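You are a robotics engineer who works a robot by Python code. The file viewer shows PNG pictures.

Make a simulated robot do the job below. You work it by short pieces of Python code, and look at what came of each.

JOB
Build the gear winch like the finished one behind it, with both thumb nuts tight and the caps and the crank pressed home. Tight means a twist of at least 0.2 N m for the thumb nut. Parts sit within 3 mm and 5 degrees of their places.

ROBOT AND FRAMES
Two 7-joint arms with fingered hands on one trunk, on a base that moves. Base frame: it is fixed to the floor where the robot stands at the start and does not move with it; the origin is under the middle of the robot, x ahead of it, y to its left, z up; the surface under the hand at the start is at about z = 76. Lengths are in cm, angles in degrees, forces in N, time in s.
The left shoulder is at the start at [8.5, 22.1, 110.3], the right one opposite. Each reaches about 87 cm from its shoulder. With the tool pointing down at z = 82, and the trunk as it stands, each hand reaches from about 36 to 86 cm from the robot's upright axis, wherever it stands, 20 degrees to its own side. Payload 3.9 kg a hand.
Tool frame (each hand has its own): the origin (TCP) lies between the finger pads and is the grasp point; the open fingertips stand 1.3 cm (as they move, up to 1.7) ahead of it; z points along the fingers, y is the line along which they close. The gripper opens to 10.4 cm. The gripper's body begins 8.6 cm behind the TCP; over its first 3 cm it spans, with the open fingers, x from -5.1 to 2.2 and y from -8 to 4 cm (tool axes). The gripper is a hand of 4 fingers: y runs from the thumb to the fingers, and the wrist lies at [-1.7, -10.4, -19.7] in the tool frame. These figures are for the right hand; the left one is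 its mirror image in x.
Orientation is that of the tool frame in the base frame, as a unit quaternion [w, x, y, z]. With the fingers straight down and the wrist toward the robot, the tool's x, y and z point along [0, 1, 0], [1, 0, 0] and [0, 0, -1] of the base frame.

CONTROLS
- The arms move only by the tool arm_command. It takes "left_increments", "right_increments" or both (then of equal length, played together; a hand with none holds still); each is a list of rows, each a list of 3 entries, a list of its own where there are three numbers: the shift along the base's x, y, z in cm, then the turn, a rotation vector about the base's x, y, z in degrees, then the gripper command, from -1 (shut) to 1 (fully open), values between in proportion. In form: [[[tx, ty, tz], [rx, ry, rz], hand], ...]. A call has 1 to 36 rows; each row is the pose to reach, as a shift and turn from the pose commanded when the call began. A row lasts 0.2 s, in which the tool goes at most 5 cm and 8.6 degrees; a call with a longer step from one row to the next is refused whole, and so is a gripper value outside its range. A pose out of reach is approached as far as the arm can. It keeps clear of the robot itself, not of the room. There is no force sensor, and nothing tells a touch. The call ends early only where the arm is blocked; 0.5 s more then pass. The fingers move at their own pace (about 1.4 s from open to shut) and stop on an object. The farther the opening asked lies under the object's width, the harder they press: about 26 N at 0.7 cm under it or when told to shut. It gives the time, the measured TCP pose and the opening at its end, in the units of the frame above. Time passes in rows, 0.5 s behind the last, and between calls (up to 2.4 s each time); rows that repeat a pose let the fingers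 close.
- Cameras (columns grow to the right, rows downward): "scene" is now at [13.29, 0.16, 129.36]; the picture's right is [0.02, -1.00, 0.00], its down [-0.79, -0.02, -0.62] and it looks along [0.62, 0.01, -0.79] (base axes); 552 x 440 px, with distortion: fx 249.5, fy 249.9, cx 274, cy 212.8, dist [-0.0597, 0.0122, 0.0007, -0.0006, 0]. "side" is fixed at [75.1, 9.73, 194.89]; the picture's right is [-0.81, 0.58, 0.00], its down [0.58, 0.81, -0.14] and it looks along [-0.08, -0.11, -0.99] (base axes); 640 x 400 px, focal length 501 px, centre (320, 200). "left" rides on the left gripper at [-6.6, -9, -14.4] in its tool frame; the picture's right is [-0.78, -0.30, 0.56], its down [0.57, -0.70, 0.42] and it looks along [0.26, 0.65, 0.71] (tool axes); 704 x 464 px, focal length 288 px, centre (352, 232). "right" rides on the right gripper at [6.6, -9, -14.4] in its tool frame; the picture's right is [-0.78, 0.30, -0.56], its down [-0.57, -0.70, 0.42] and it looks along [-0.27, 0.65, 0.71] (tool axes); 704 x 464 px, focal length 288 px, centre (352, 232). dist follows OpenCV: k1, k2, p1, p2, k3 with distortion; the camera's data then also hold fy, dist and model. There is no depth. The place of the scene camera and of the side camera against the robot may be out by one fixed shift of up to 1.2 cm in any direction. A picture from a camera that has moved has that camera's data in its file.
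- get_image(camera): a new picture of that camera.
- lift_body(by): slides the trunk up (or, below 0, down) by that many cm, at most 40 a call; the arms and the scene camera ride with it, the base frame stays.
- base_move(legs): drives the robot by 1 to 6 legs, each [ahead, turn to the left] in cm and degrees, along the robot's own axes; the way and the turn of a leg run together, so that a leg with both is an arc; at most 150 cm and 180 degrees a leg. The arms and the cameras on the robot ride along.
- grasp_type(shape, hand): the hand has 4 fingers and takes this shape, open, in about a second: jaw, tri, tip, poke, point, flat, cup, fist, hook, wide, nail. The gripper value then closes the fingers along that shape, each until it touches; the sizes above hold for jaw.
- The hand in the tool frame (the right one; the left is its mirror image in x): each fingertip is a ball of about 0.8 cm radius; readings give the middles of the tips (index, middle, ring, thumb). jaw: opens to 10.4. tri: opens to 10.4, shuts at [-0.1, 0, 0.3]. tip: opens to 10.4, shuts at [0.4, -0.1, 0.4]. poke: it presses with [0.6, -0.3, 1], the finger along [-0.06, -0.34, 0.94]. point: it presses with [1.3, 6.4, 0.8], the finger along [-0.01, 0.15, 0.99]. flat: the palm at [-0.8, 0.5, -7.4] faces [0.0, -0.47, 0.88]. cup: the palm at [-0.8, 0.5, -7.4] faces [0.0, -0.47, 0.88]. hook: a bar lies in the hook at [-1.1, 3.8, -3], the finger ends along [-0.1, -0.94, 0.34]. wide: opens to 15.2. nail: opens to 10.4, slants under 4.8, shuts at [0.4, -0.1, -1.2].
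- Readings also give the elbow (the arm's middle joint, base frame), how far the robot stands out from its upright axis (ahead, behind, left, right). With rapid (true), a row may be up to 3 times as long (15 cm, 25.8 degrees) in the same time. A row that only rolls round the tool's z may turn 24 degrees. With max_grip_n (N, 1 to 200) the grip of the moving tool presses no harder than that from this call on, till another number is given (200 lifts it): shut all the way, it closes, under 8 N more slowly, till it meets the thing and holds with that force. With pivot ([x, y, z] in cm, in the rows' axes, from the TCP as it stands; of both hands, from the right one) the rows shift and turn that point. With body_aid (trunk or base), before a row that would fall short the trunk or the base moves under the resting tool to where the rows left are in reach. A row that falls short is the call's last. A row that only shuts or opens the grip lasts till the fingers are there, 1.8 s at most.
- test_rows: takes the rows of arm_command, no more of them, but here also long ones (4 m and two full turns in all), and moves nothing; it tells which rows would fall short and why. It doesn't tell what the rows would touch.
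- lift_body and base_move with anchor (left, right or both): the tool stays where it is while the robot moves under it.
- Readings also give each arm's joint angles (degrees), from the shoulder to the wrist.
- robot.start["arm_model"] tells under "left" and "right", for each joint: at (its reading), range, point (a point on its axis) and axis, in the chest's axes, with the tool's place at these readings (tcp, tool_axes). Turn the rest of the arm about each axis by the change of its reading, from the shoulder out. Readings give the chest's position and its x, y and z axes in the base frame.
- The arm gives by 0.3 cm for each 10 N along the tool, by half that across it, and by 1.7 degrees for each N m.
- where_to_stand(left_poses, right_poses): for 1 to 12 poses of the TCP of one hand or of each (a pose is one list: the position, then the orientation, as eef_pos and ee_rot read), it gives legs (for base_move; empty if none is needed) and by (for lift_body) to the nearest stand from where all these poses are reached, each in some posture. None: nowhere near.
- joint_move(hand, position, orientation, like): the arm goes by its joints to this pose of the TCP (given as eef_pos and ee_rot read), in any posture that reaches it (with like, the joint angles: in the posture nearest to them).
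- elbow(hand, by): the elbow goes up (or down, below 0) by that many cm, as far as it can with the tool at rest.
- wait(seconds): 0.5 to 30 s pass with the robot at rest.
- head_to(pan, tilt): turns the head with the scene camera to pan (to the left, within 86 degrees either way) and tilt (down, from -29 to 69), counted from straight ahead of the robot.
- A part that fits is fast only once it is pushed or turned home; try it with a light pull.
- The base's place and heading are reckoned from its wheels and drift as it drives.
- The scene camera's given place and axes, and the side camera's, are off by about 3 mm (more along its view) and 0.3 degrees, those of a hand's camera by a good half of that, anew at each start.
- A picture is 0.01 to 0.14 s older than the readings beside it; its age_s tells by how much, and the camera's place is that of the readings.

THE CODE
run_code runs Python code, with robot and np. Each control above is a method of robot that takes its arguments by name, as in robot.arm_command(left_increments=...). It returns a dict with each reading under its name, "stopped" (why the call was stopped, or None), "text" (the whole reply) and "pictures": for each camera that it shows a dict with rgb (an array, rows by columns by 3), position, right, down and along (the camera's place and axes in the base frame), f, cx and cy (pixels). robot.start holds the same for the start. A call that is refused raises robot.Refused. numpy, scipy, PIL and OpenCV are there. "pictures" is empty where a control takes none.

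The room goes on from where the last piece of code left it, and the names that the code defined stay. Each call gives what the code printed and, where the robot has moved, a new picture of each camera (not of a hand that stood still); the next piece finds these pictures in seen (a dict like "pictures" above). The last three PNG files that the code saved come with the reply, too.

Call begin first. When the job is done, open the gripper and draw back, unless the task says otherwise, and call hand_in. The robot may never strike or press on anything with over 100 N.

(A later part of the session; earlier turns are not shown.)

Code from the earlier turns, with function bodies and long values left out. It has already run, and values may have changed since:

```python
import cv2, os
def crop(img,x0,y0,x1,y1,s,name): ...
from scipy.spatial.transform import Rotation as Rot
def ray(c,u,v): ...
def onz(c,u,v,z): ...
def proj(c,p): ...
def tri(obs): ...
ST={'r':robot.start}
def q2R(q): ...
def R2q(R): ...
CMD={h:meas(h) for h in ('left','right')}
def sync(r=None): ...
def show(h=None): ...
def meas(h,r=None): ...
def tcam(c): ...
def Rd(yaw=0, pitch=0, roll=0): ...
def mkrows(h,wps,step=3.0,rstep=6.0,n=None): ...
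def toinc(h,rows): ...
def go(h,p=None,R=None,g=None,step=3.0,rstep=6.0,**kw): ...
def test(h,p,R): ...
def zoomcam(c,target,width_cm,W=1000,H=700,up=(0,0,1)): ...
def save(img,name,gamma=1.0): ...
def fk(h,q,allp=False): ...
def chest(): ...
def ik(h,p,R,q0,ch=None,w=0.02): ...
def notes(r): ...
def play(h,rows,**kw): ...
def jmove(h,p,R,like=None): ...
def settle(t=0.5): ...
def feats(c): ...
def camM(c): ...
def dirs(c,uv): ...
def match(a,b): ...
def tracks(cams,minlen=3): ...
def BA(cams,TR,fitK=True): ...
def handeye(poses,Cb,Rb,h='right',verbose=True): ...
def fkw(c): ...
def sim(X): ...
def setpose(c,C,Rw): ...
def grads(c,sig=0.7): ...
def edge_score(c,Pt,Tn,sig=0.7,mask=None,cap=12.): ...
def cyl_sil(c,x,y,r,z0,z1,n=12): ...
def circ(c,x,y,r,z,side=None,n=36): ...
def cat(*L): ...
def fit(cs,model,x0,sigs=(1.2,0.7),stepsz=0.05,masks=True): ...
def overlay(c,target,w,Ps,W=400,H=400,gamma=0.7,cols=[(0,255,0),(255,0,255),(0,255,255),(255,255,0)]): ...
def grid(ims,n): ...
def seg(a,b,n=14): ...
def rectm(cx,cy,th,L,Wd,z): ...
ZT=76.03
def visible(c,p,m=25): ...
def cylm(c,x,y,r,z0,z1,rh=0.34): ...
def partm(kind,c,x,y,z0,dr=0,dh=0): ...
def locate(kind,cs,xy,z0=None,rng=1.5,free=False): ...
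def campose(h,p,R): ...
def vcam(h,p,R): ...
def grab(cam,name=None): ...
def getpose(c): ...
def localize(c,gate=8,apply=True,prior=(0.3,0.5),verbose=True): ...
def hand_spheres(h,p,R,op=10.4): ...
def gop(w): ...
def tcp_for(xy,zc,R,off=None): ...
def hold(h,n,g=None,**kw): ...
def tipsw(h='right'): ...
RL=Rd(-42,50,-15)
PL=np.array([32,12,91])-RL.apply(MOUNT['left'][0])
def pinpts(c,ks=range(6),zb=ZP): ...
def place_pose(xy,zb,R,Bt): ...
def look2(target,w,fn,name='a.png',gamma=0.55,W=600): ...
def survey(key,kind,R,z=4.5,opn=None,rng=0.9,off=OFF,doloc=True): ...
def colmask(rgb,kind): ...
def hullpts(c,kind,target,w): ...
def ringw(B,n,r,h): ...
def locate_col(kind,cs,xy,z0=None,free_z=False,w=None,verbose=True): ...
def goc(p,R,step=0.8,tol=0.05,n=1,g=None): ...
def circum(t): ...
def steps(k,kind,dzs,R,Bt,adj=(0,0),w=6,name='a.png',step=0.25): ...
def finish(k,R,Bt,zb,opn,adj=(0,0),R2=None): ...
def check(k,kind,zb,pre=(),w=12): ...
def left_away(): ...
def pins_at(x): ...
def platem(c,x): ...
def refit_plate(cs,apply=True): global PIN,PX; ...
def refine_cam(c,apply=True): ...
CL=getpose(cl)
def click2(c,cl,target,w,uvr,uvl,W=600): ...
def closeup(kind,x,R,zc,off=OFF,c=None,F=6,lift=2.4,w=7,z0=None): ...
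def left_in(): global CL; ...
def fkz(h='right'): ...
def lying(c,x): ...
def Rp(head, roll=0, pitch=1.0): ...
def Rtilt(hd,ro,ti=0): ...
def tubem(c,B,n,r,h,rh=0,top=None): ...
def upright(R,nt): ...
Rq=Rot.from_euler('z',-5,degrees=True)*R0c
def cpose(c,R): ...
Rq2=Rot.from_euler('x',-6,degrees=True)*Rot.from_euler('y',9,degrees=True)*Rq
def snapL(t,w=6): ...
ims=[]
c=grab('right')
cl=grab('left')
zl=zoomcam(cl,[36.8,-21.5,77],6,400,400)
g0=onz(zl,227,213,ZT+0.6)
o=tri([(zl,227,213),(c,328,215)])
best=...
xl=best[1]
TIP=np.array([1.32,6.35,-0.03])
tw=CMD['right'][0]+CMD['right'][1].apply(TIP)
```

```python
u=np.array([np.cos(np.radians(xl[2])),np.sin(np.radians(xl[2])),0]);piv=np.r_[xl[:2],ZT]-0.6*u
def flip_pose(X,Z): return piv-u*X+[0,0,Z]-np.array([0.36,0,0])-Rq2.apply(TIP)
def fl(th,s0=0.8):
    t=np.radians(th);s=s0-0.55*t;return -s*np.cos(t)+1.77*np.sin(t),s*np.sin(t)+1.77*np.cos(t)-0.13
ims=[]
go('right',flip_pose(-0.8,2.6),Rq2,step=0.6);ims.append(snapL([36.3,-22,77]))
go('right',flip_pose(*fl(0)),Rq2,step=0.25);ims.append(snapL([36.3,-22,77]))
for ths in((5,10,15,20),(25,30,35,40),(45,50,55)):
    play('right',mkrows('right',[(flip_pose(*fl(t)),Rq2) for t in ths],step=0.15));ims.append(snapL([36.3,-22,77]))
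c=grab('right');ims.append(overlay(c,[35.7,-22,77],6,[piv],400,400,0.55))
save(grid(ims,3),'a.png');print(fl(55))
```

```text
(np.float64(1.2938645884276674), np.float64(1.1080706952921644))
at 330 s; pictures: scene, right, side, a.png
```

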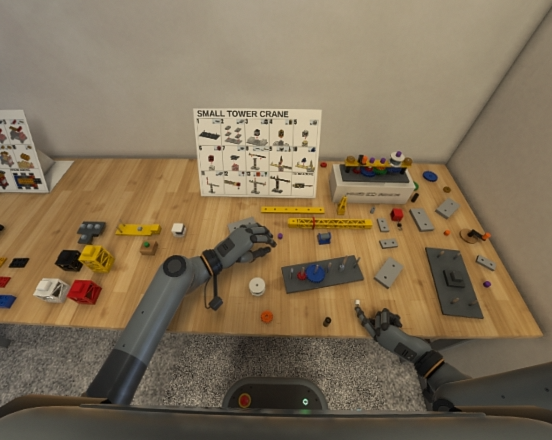

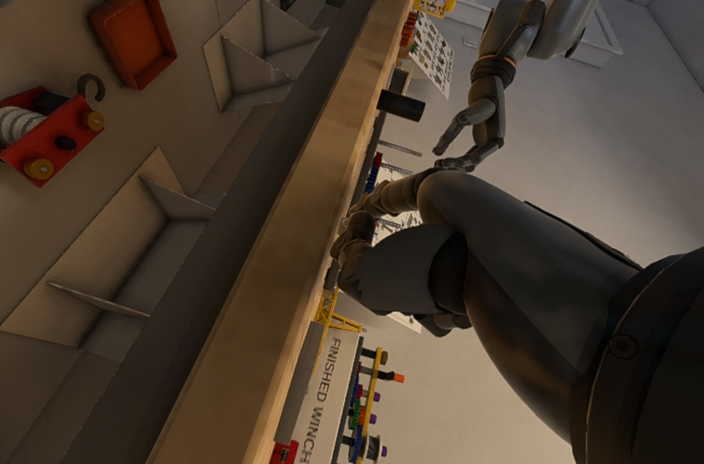

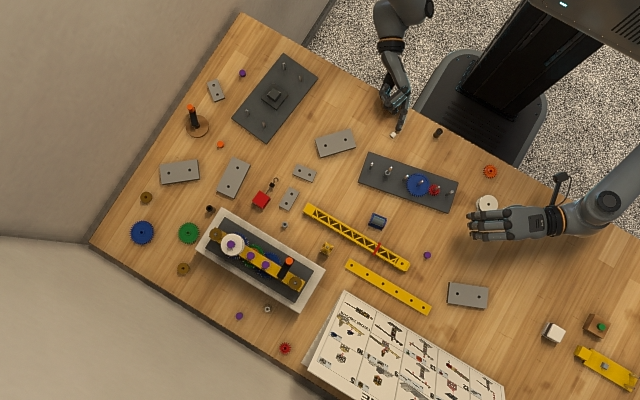

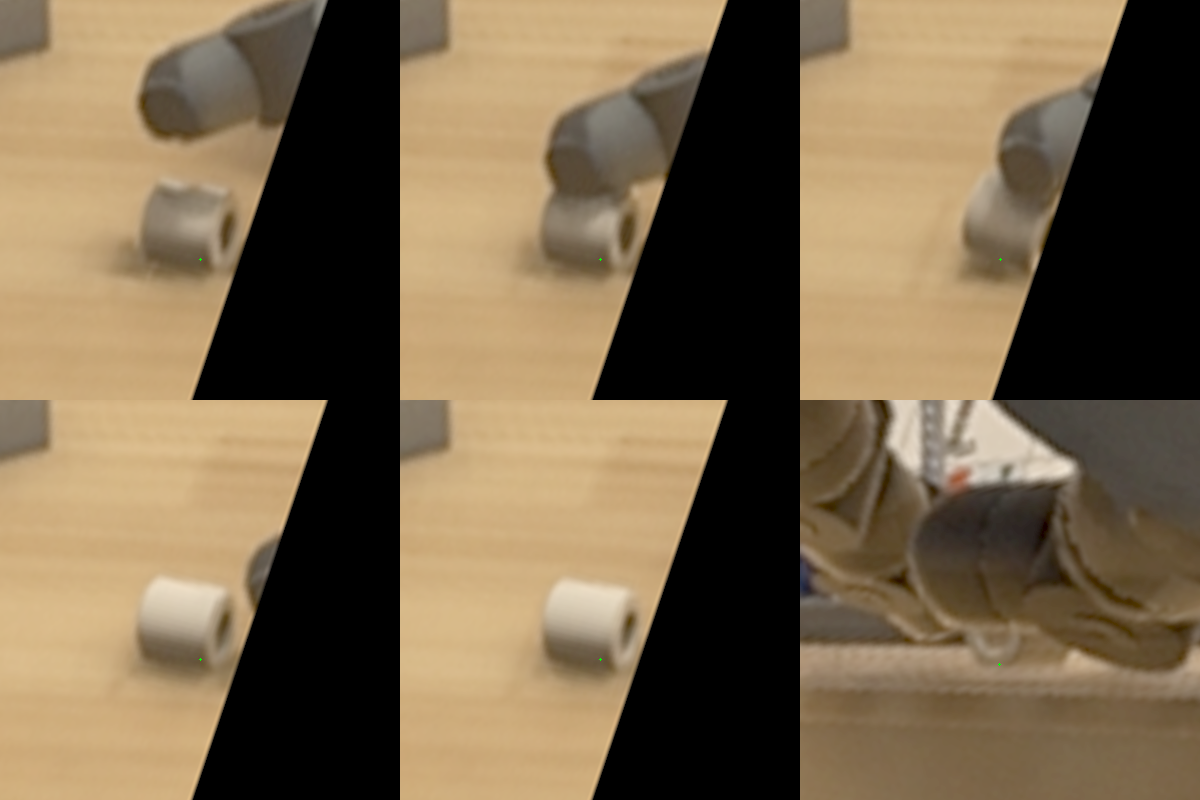

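```python
go('right',flip_pose(1.5,2.8),Rq2,step=0.6)
Rq2=Rot.from_euler('y',8,degrees=True)*Rq2
go('right',flip_pose(1.0,2.9),Rq2,step=0.6,rstep=3)
dR=Rot.from_euler('z',-12,degrees=True);RL2=dR*RL;PL2=CL[0]+dR.apply(PL-CL[0])
go('left',PL2,RL2,step=1,rstep=3);settle()
cl=grab('left');setpose(cl,CL[0],dR*CL[1]);print(refine_cam(cl));CL=getpose(cl)
c=grab('right');print(refine_cam(c))
xl=fit([c,cl],lying,xl,masks=False,stepsz=0.1);print(xl)
u=np.array([np.cos(np.radians(xl[2])),np.sin(np.radians(xl[2])),0]);piv=np.r_[xl[:2],ZT]-0.6*u
go('right',flip_pose(-0.8,2.3),Rq2,step=0.6)
c=grab('right');print(refine_cam(c));cl=grab('left');setpose(cl,*CL);s1=grab('side')
tw=CMD['right'][0]+CMD['right'][1].apply(TIP)
save(grid([overlay(cc,np.r_[xl[:2],77.3],5,[lying(cc,xl)[0],tw],500,500,0.55) for cc in (c,cl)],2),'a.png')
```

```text
[-0.025]
[-0.056]
[ 36.426 -22.024 -11.032]
[-0.105]
at 334 s; pictures: scene, right, left, side, a.png
```

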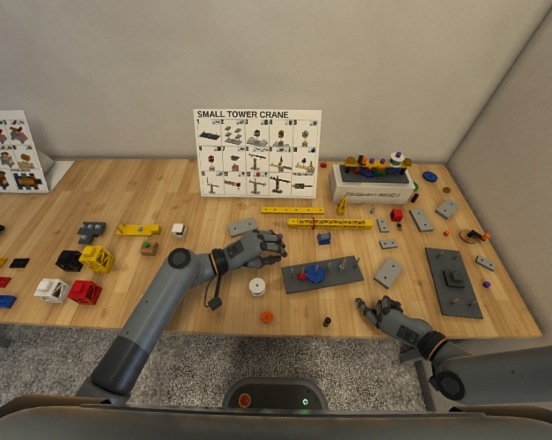

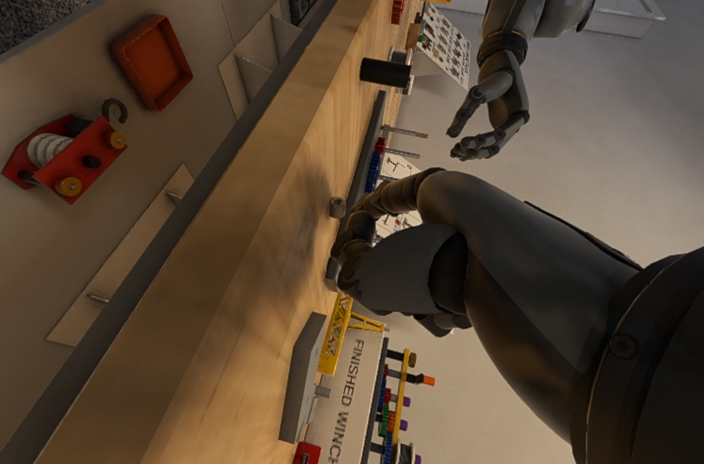

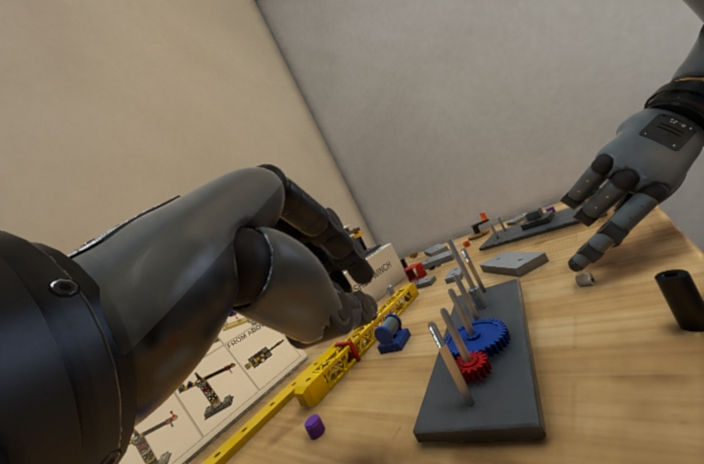

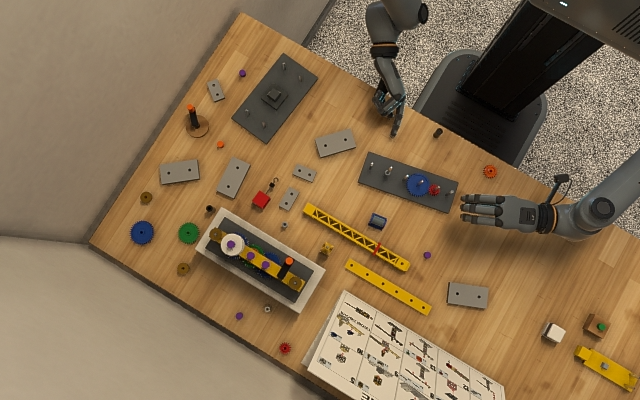

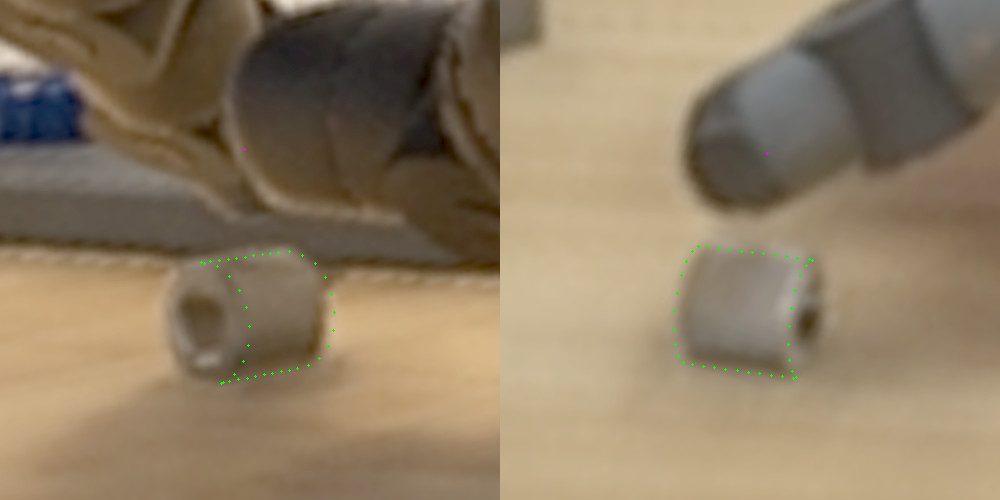

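```python
def fl(th,s0=0.8,pr=0.27):
    t=np.radians(th);s=s0-0.4*t;return -s*np.cos(t)+1.82*np.sin(t),s*np.sin(t)+1.82*np.cos(t)-pr
ims=[]
def snapL(t,w=5):
    cl=grab('left');setpose(cl,*CL);return overlay(cl,t,w,[[t[0],t[1],ZT]],300,300,0.55)
go('right',flip_pose(*fl(0)),Rq2,step=0.2);ims.append(snapL([35.8,-22,77]))
for ths in((5,10),(15,20),(25,30),(35,40),(45,50),(55,60)):
    play('right',mkrows('right',[(flip_pose(*fl(t)),Rq2) for t in ths],step=0.15));ims.append(snapL([35.8,-22,77]));print(ths,fl(ths[-1]),fkz()[2]+124.7-CMD['right'][0][2])
c=grab('right');ims.append(overlay(c,[35.7,-22,77],5,[piv],300,300,0.55))
save(grid(ims,4),'a.png')
```

```text
(5, 10) (np.float64(-0.40305396789903275), np.float64(1.6491457228542588)) 0.037493598956444885
(15, 20) (np.float64(0.0019284057392592313), np.float64(1.6661016636174817)) 0.004595184940441754
(25, 30) (np.float64(0.39855961339587065), np.float64(1.6014464797680188)) 0.10153540140768769
(35, 40) (np.float64(0.7709578591188404), np.float64(1.4589308113449027)) 0.03499358374008921
(45, 50) (np.float64(1.1043460023283949), np.float64(1.2453090491440322)) 0.13632349977878278
(55, 60) (np.float64(1.3856057451269979), np.float64(0.9700604501807075)) 0.07534279575608593
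at 342 s; pictures: scene, right, side, a.png
```

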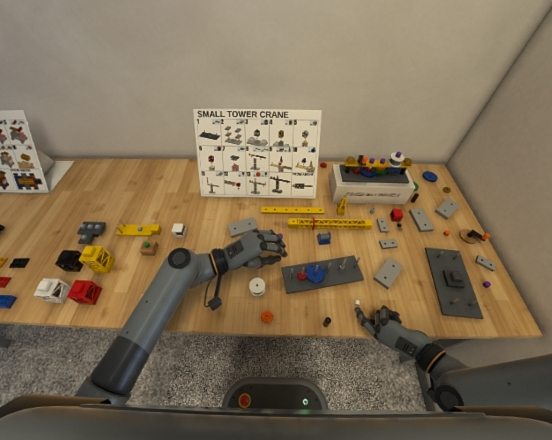

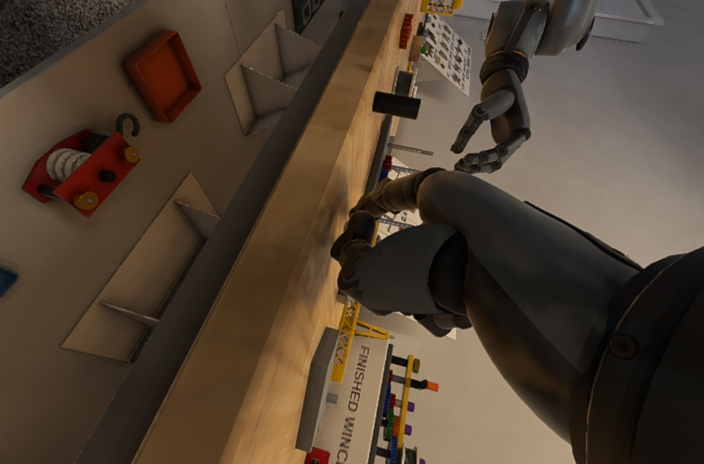

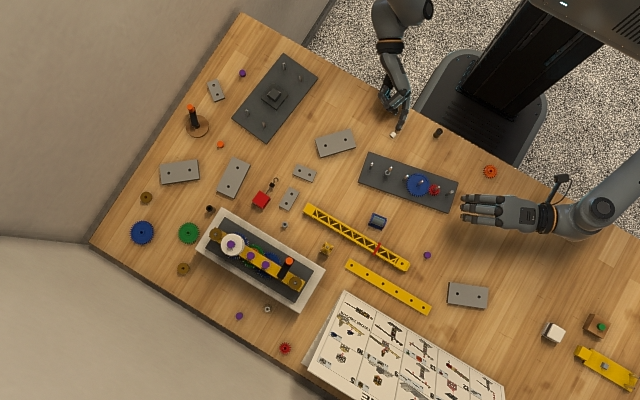

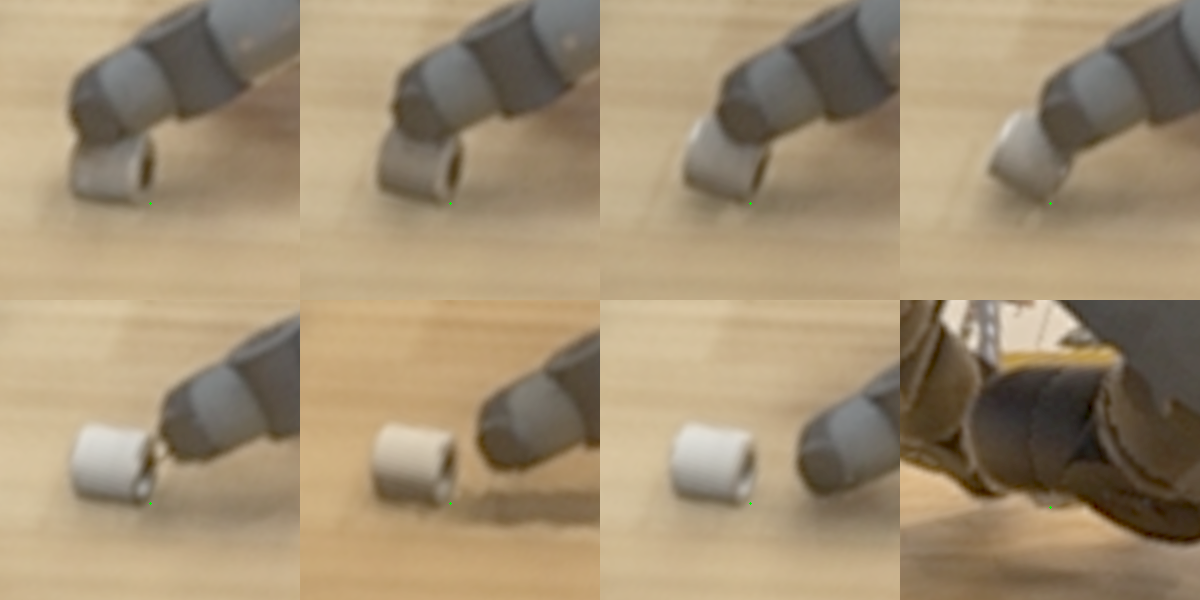

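```python
go('right',flip_pose(1.6,2.6),Rq2,step=0.6)
c=grab('right');refine_cam(c);cl=grab('left');setpose(cl,*CL)
xl=fit([c,cl],lying,xl,masks=False,stepsz=0.1);print(xl)
u=np.array([np.cos(np.radians(xl[2])),np.sin(np.radians(xl[2])),0]);piv=np.r_[xl[:2],ZT]-0.6*u
def fl(th,s0=1.12,pr=0.36):
    t=np.radians(th);s=s0-0.72*t;return -s*np.cos(t)+1.92*np.sin(t),s*np.sin(t)+1.92*np.cos(t)-0.1-pr
go('right',flip_pose(-1.12,2.3),Rq2,step=0.6)
ims=[snapL([35.8,-22,77])]
go('right',flip_pose(*fl(0)),Rq2,step=0.2);ims.append(snapL([35.8,-22,77]))
for ths in((5,10,15),(20,25),(30,35)):
    play('right',mkrows('right',[(flip_pose(*fl(t)),Rq2) for t in ths],step=0.15));ims.append(snapL([35.8,-22,77]));print(ths,fl(ths[-1]),fkz()[2]+124.7-CMD['right'][0][2])
c=grab('right');ims.append(overlay(c,[35.7,-22,77],5,[piv],300,300,0.55))
save(cv2.resize(grid(ims,3),None,fx=1.4,fy=1.4),'a.png')
```

```text
[ 36.379 -22.008 -15.131]
(5, 10, 15) (np.float64(-0.40283163005997347), np.float64(1.6356686763476422)) 0.11039414461019703
(20, 25) (np.float64(0.08108732962565113), np.float64(1.6206739616242043)) 0.05095101157364468
(30, 35) (np.float64(0.5440983544219274), np.float64(1.5029054411282634)) 0.14405356988440587
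at 350 s; pictures: scene, right, side, a.png
```

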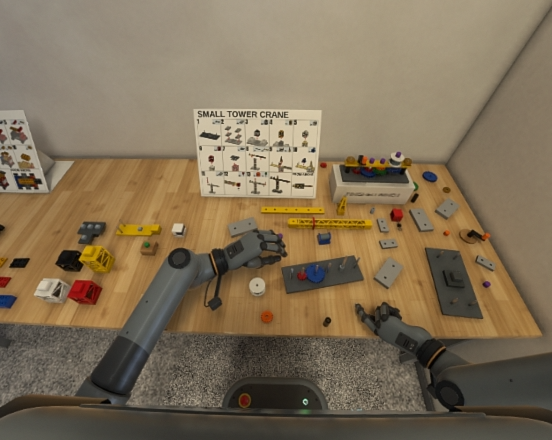

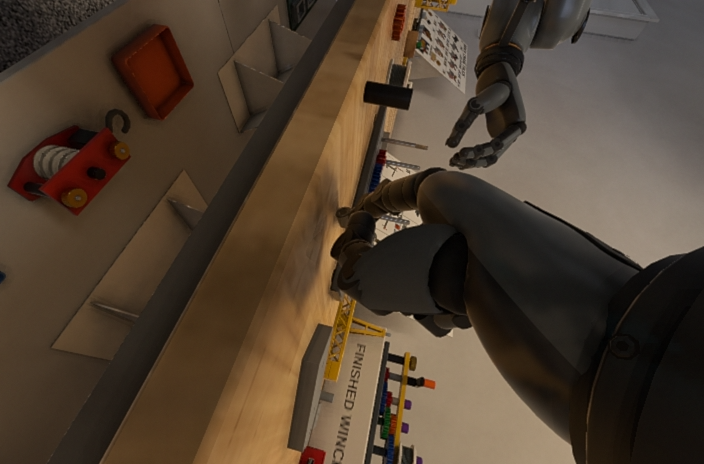

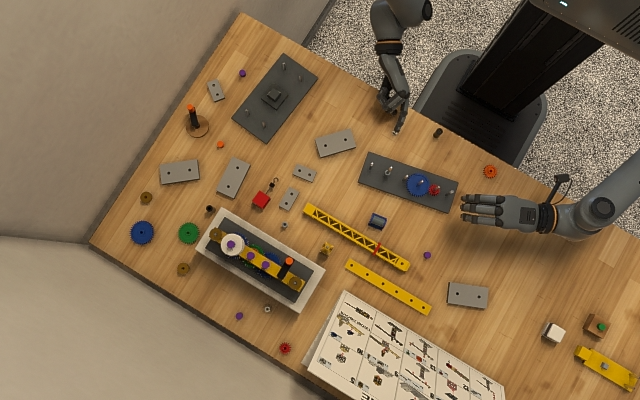

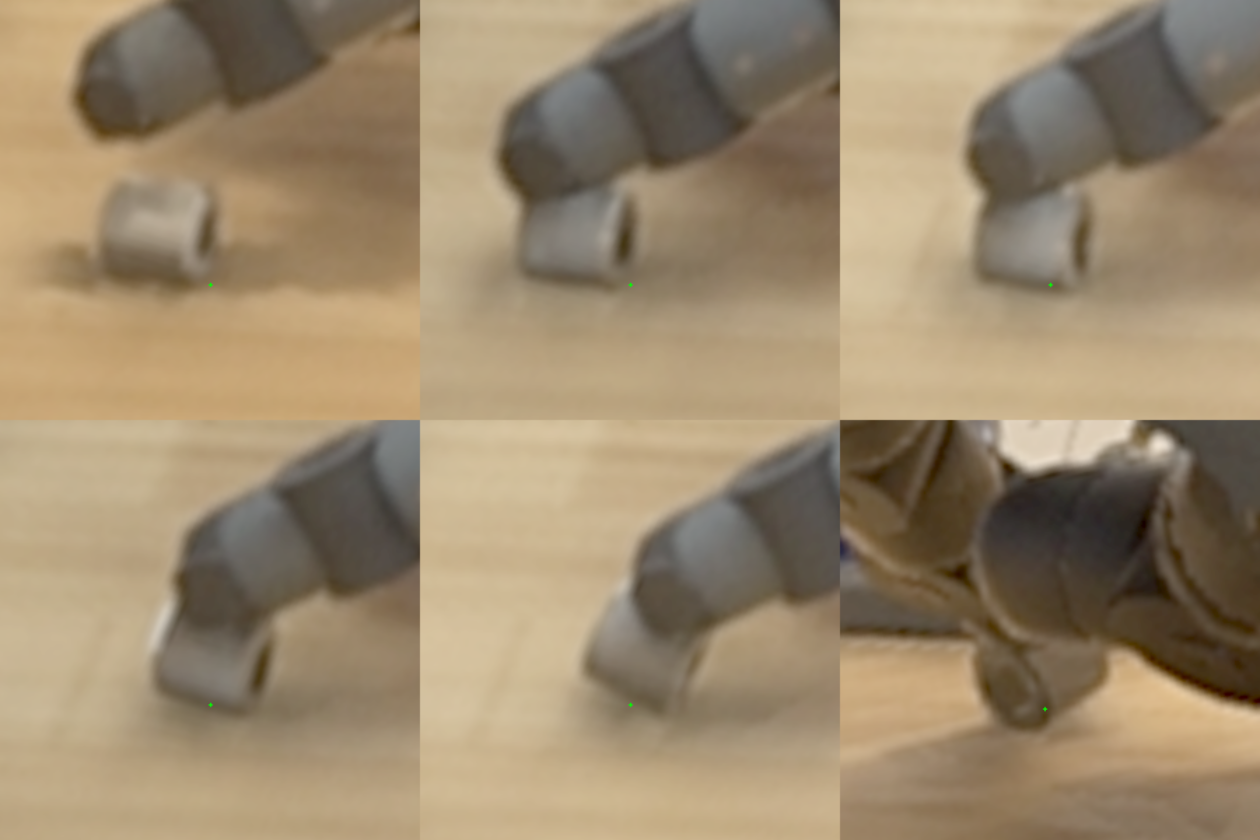

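```python
ims=[]
for X,Z in((0.76,1.40),(0.98,1.29),(1.2,1.16),(1.4,1.02)):
    go('right',flip_pose(X,Z),Rq2,step=0.13);ims.append(snapL([35.3,-22,77]))
c=grab('right');ims.append(overlay(c,[35.3,-22,77],5,[piv],300,300,0.55))
save(cv2.resize(grid(ims,3),None,fx=1.4,fy=1.4),'a.png')
```

```text
at 353 s; pictures: scene, right, side, a.png
```

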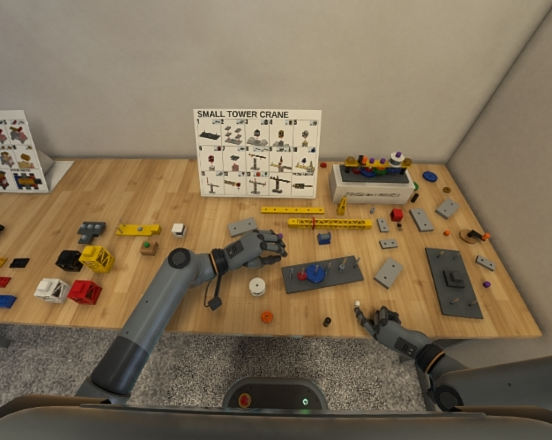

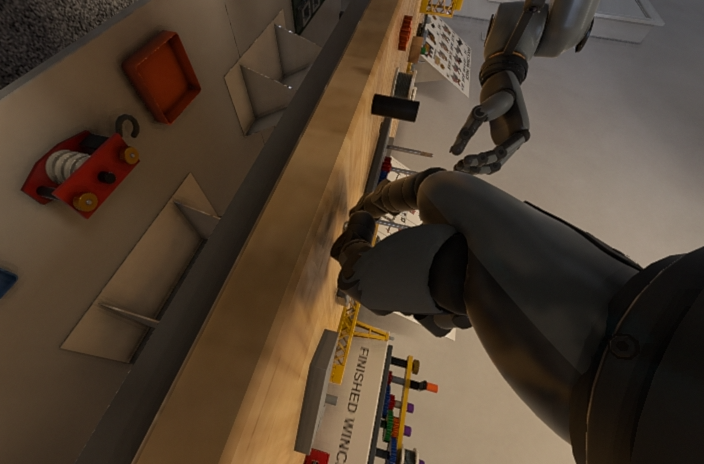

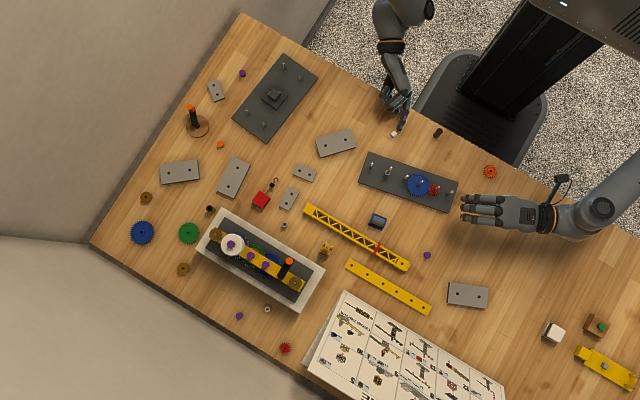

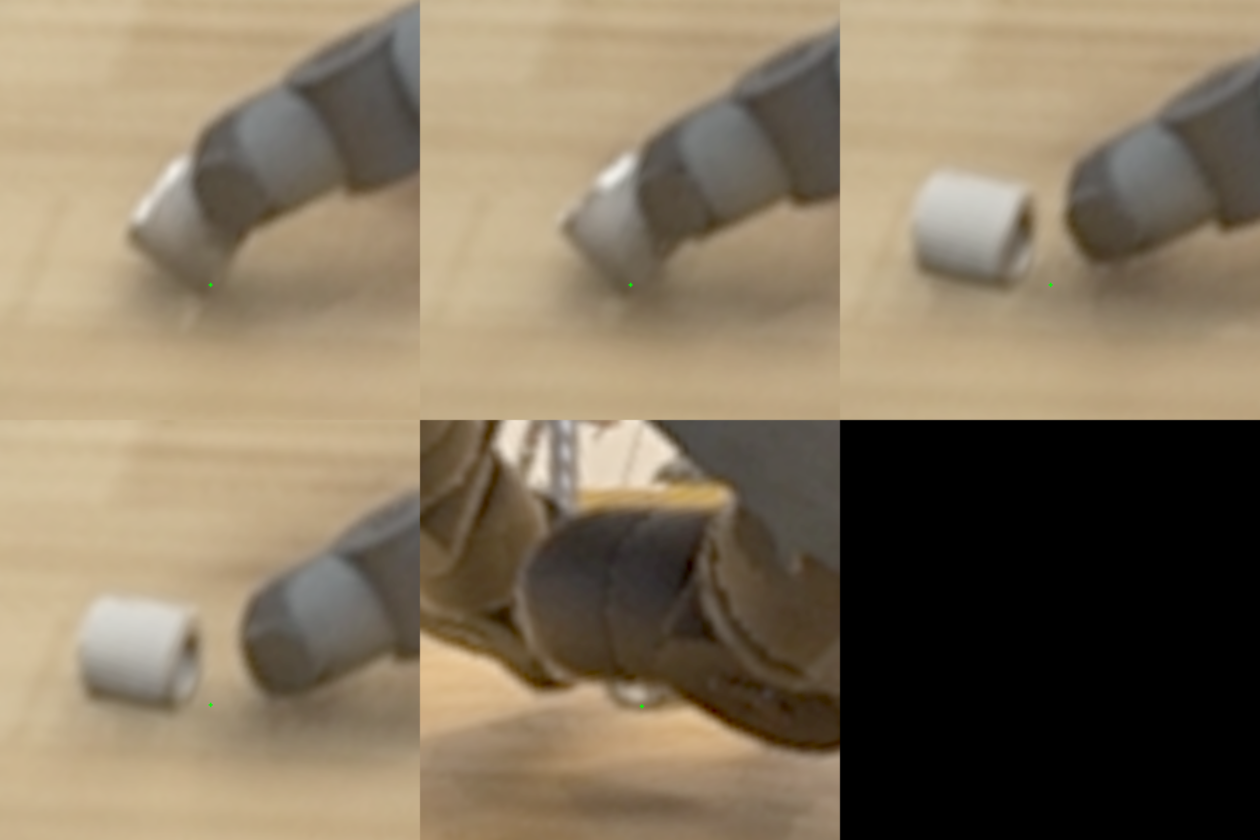

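```python
go('right',flip_pose(1.8,2.6),Rq2,step=0.6)
c=grab('right');refine_cam(c);cl=grab('left');setpose(cl,*CL)
best=None
for ph in(-35,-25,-15):
  for da in(0,-0.3):
    x=fit([c,cl],lying,[xl[0]+da,xl[1]+0.1,ph],masks=False,stepsz=0.1);sc=sum(edge_score(k,*lying(k,x)) for k in(c,cl))
    if best is None or sc>best[0]: best=(sc,x)
xl=best[1];print(xl)
ims=[overlay(cc,np.r_[xl[:2],77],5,[lying(cc,xl)[0]],300,300,0.55) for cc in (c,cl)]
u=np.array([np.cos(np.radians(xl[2])),np.sin(np.radians(xl[2])),0]);piv=np.r_[xl[:2],ZT]-0.6*u+[0,0.04,0]
go('right',flip_pose(-1.12,2.3),Rq2,step=0.6)
go('right',flip_pose(*fl(0)),Rq2,step=0.2)
for ths in((5,10,15),(20,25),(30,35)):
    play('right',mkrows('right',[(flip_pose(*fl(t)),Rq2) for t in ths],step=0.15))
ims.append(snapL([35.3,-22,77]))
for X,Z in((0.76,1.42),(0.98,1.33)):
    go('right',flip_pose(X,Z),Rq2,step=0.13);ims.append(snapL([35.3,-22,77]))
save(cv2.resize(grid(ims,3),None,fx=1.4,fy=1.4),'a.png')
```

```text
[ 36.142 -21.999 -14.316]
at 363 s; pictures: scene, right, side, a.png
```

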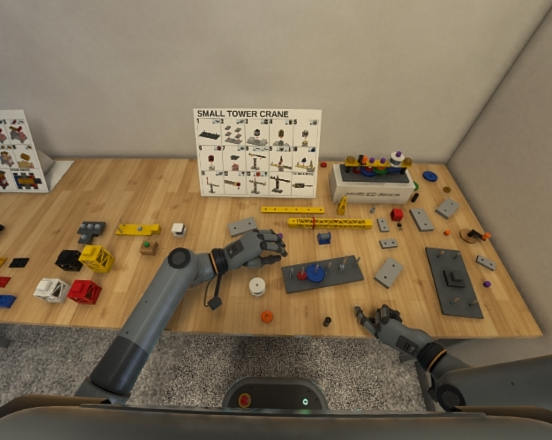

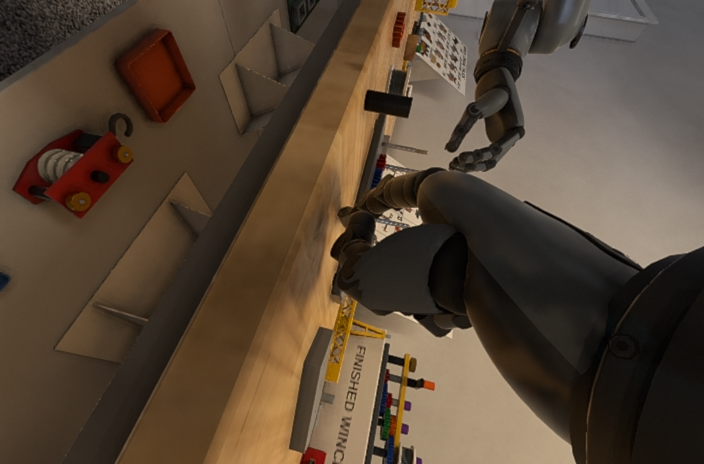

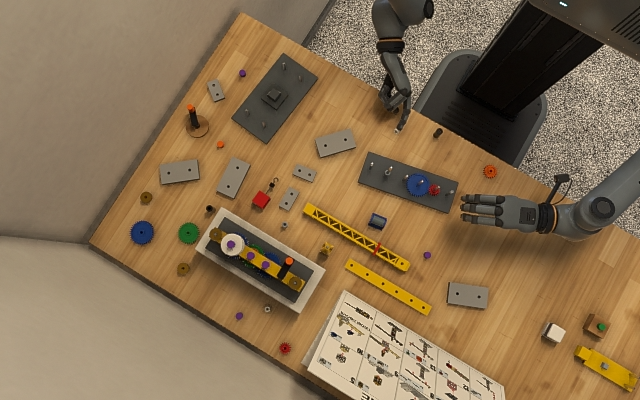

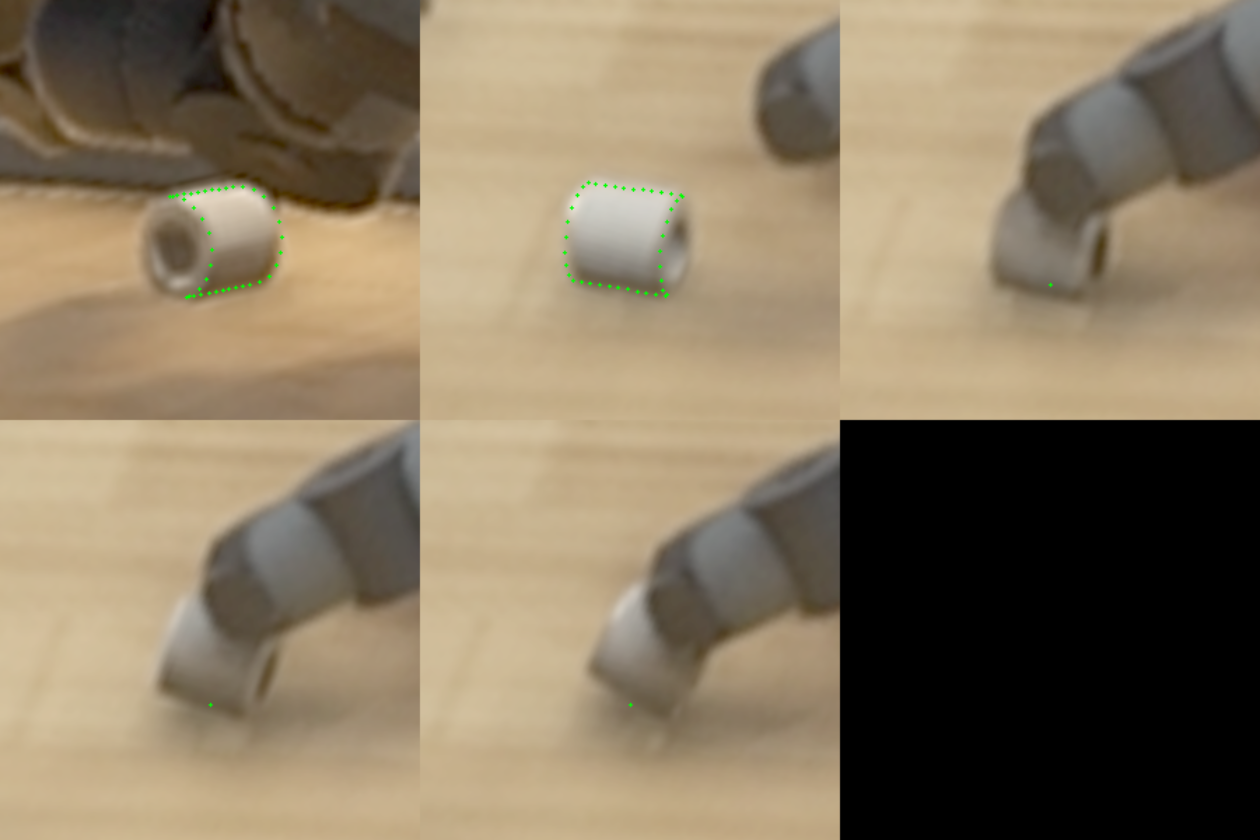

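```python
ims=[]
for X,Z in((1.2,1.30),(1.42,1.24)):
    go('right',flip_pose(X,Z),Rq2,step=0.13);ims.append(snapL([35.0,-22,77]))
save(cv2.resize(grid(ims,2),None,fx=1.6,fy=1.6),'a.png')
```

```text
at 364 s; pictures: scene, right, side, a.png
```

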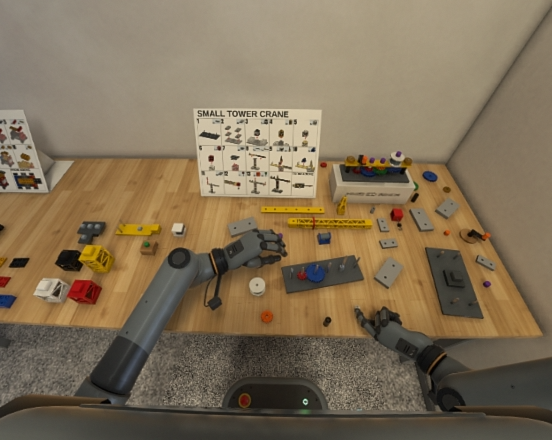

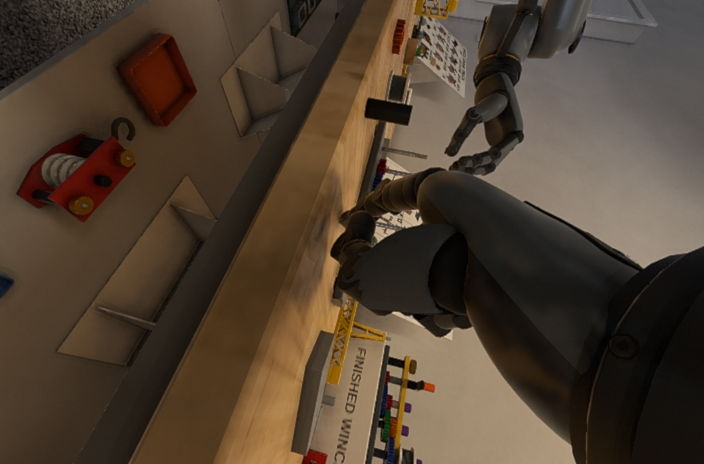

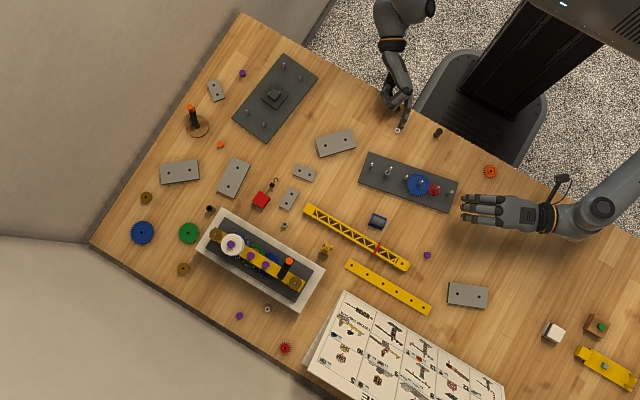

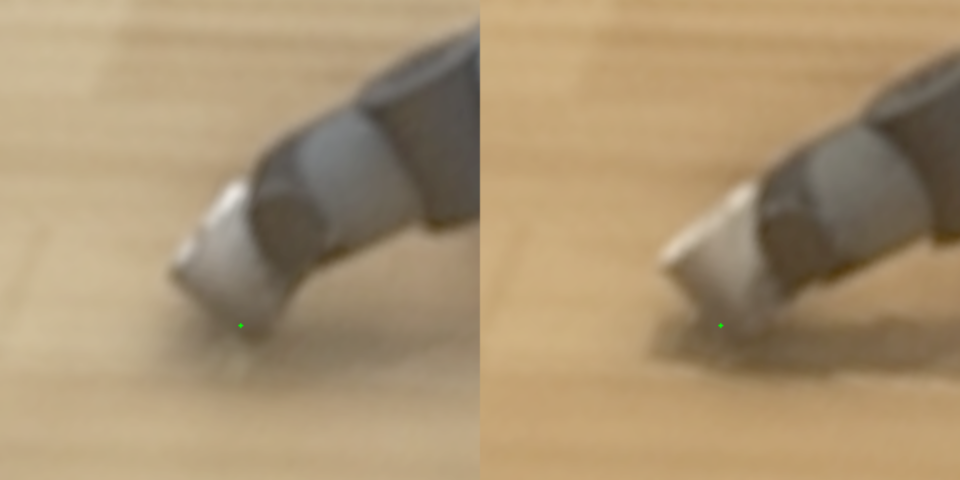

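```python
ims=[]
for X,Z in((1.62,1.22),(1.9,1.22),(2.8,1.25)):
    go('right',flip_pose(X,Z),Rq2,step=0.1);ims.append(snapL([34.6,-22,77]))
save(cv2.resize(grid(ims,3),None,fx=1.4,fy=1.4),'a.png')
```

```text
at 369 s; pictures: scene, right, side, a.png
```

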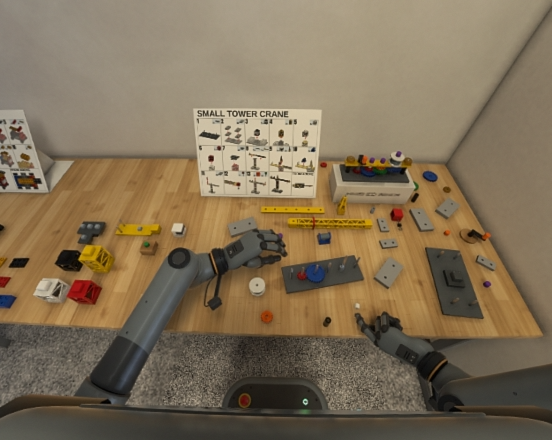

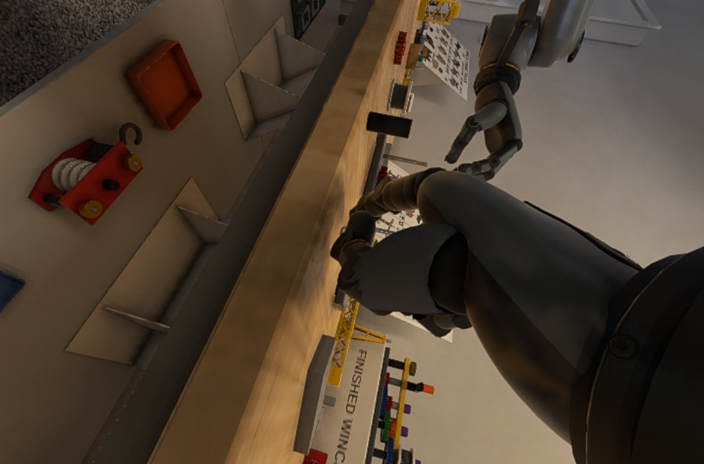

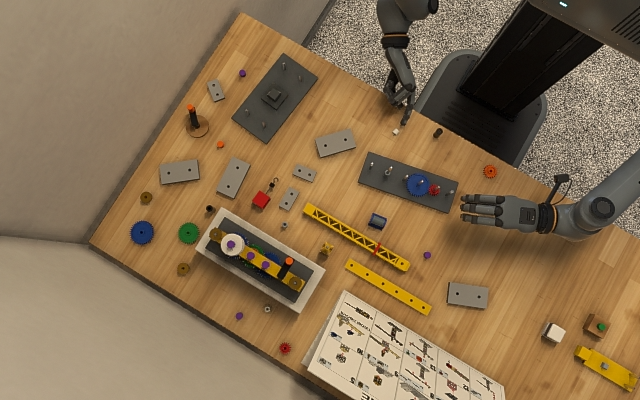

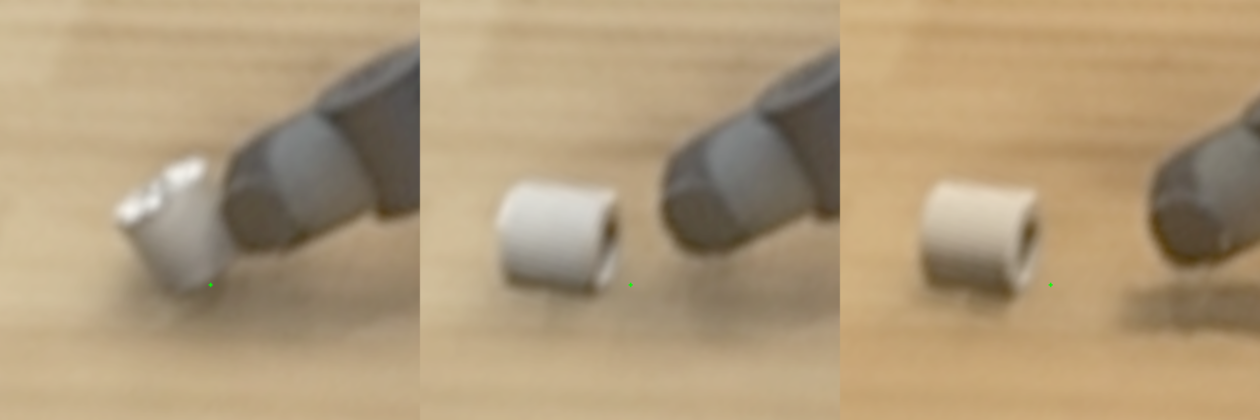

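```python
def refit_lying():
    global xl,u,piv
    c=grab('right');refine_cam(c);cl=grab('left');setpose(cl,*CL)
    best=None
    for ph in(-30,-12,5):
      for da in(0.3,0,-0.3,-0.6):
        x=fit([c,cl],lying,[xl[0]+da,xl[1]+0.1,ph],masks=False,stepsz=0.1);sc=sum(edge_score(k,*lying(k,x)) for k in(c,cl))
        if best is None or sc>best[0]: best=(sc,x)
    xl=best[1];print(xl)
    u=np.array([np.cos(np.radians(xl[2])),np.sin(np.radians(xl[2])),0]);piv=np.r_[xl[:2],ZT]-0.6*u+[0,0.04,0]
    return [overlay(cc,np.r_[xl[:2],77],5,[lying(cc,xl)[0]],300,300,0.55) for cc in (c,cl)]
go('right',flip_pose(2.6,2.6),Rq2,step=0.6)
ims=refit_lying()
go('right',flip_pose(-1.12,2.3),Rq2,step=0.6)
go('right',flip_pose(*fl(0)),Rq2,step=0.2)
for ths in((5,10,15),(20,25),(30,35)):
    play('right',mkrows('right',[(flip_pose(*fl(t)),Rq2) for t in ths],step=0.15))
ims.append(snapL([35.0,-22,77]))
for X,Z in((0.76,1.42),(0.98,1.35)):
    go('right',flip_pose(X,Z),Rq2,step=0.13);ims.append(snapL([35.0,-22,77]))
save(cv2.resize(grid(ims,3),None,fx=1.4,fy=1.4),'a.png')
```

```text
[ 35.392 -21.775 -15.255]
at 378 s; pictures: scene, right, side, a.png
```

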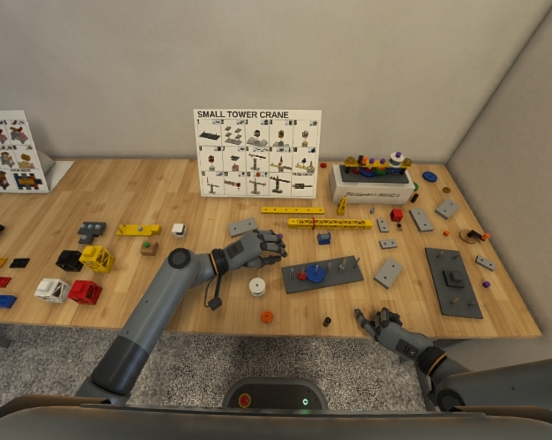

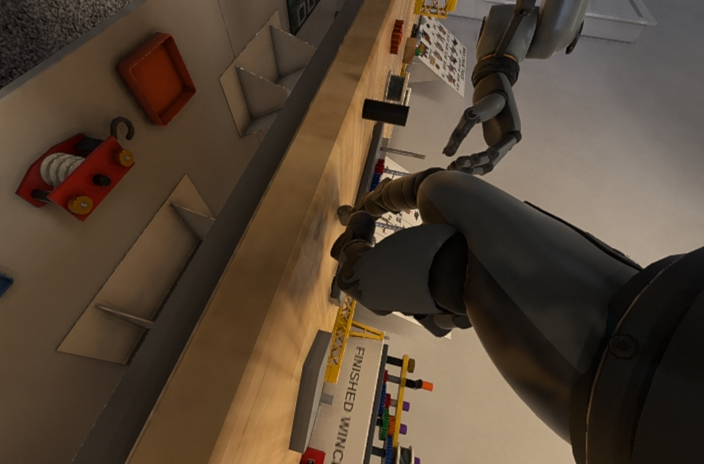

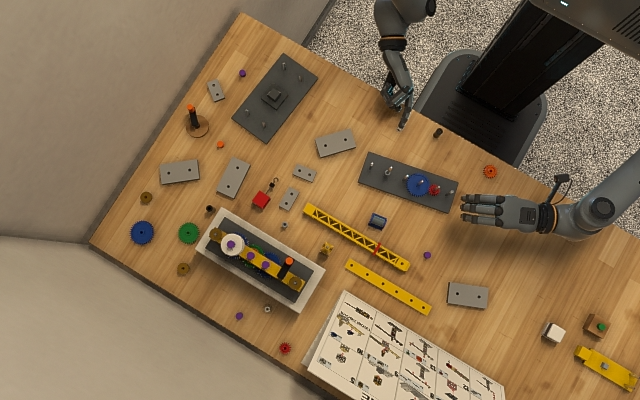

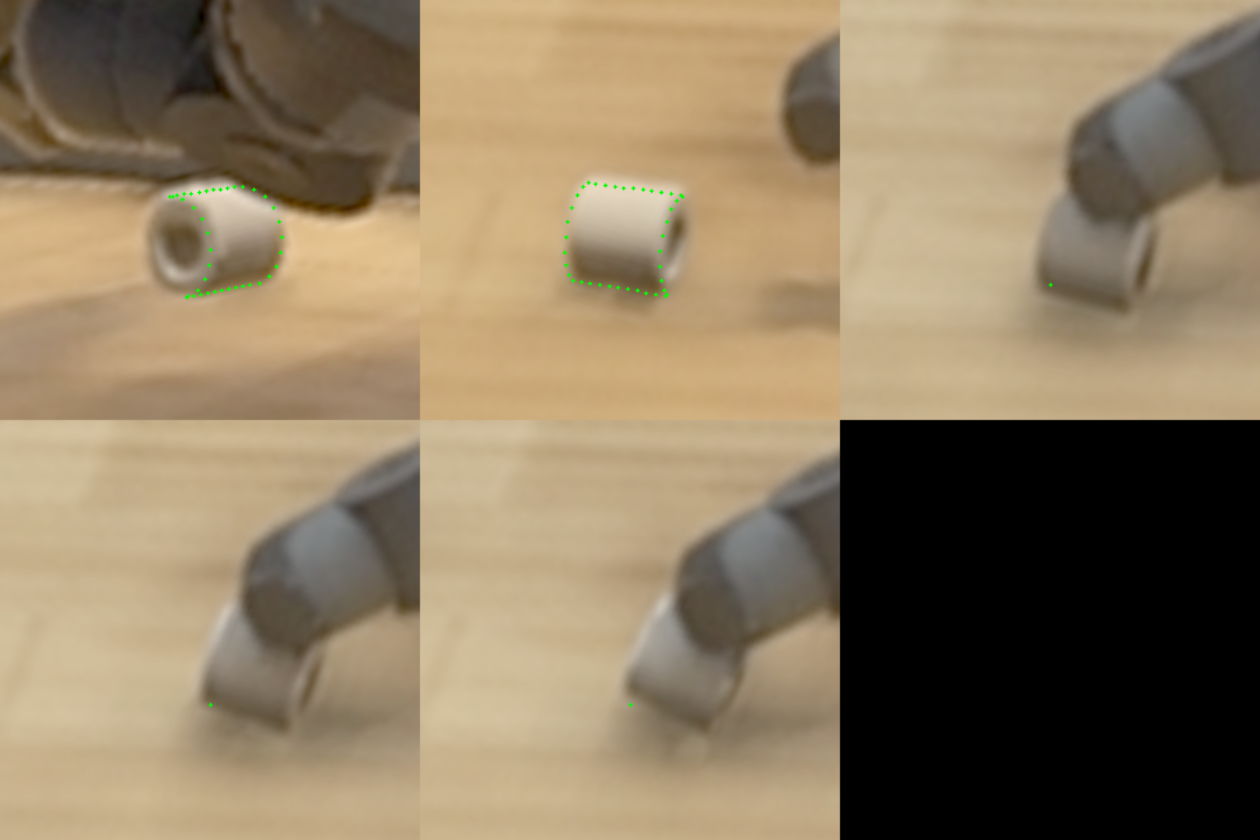

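```python
ims=[]
for X,Z in((1.2,1.32),(1.42,1.27),(1.54,1.26)):
    go('right',flip_pose(X,Z),Rq2,step=0.13);ims.append(snapL([34.3,-22,77]))
save(cv2.resize(grid(ims,3),None,fx=1.4,fy=1.4),'a.png')
```

```text
at 380 s; pictures: scene, right, side, a.png
```

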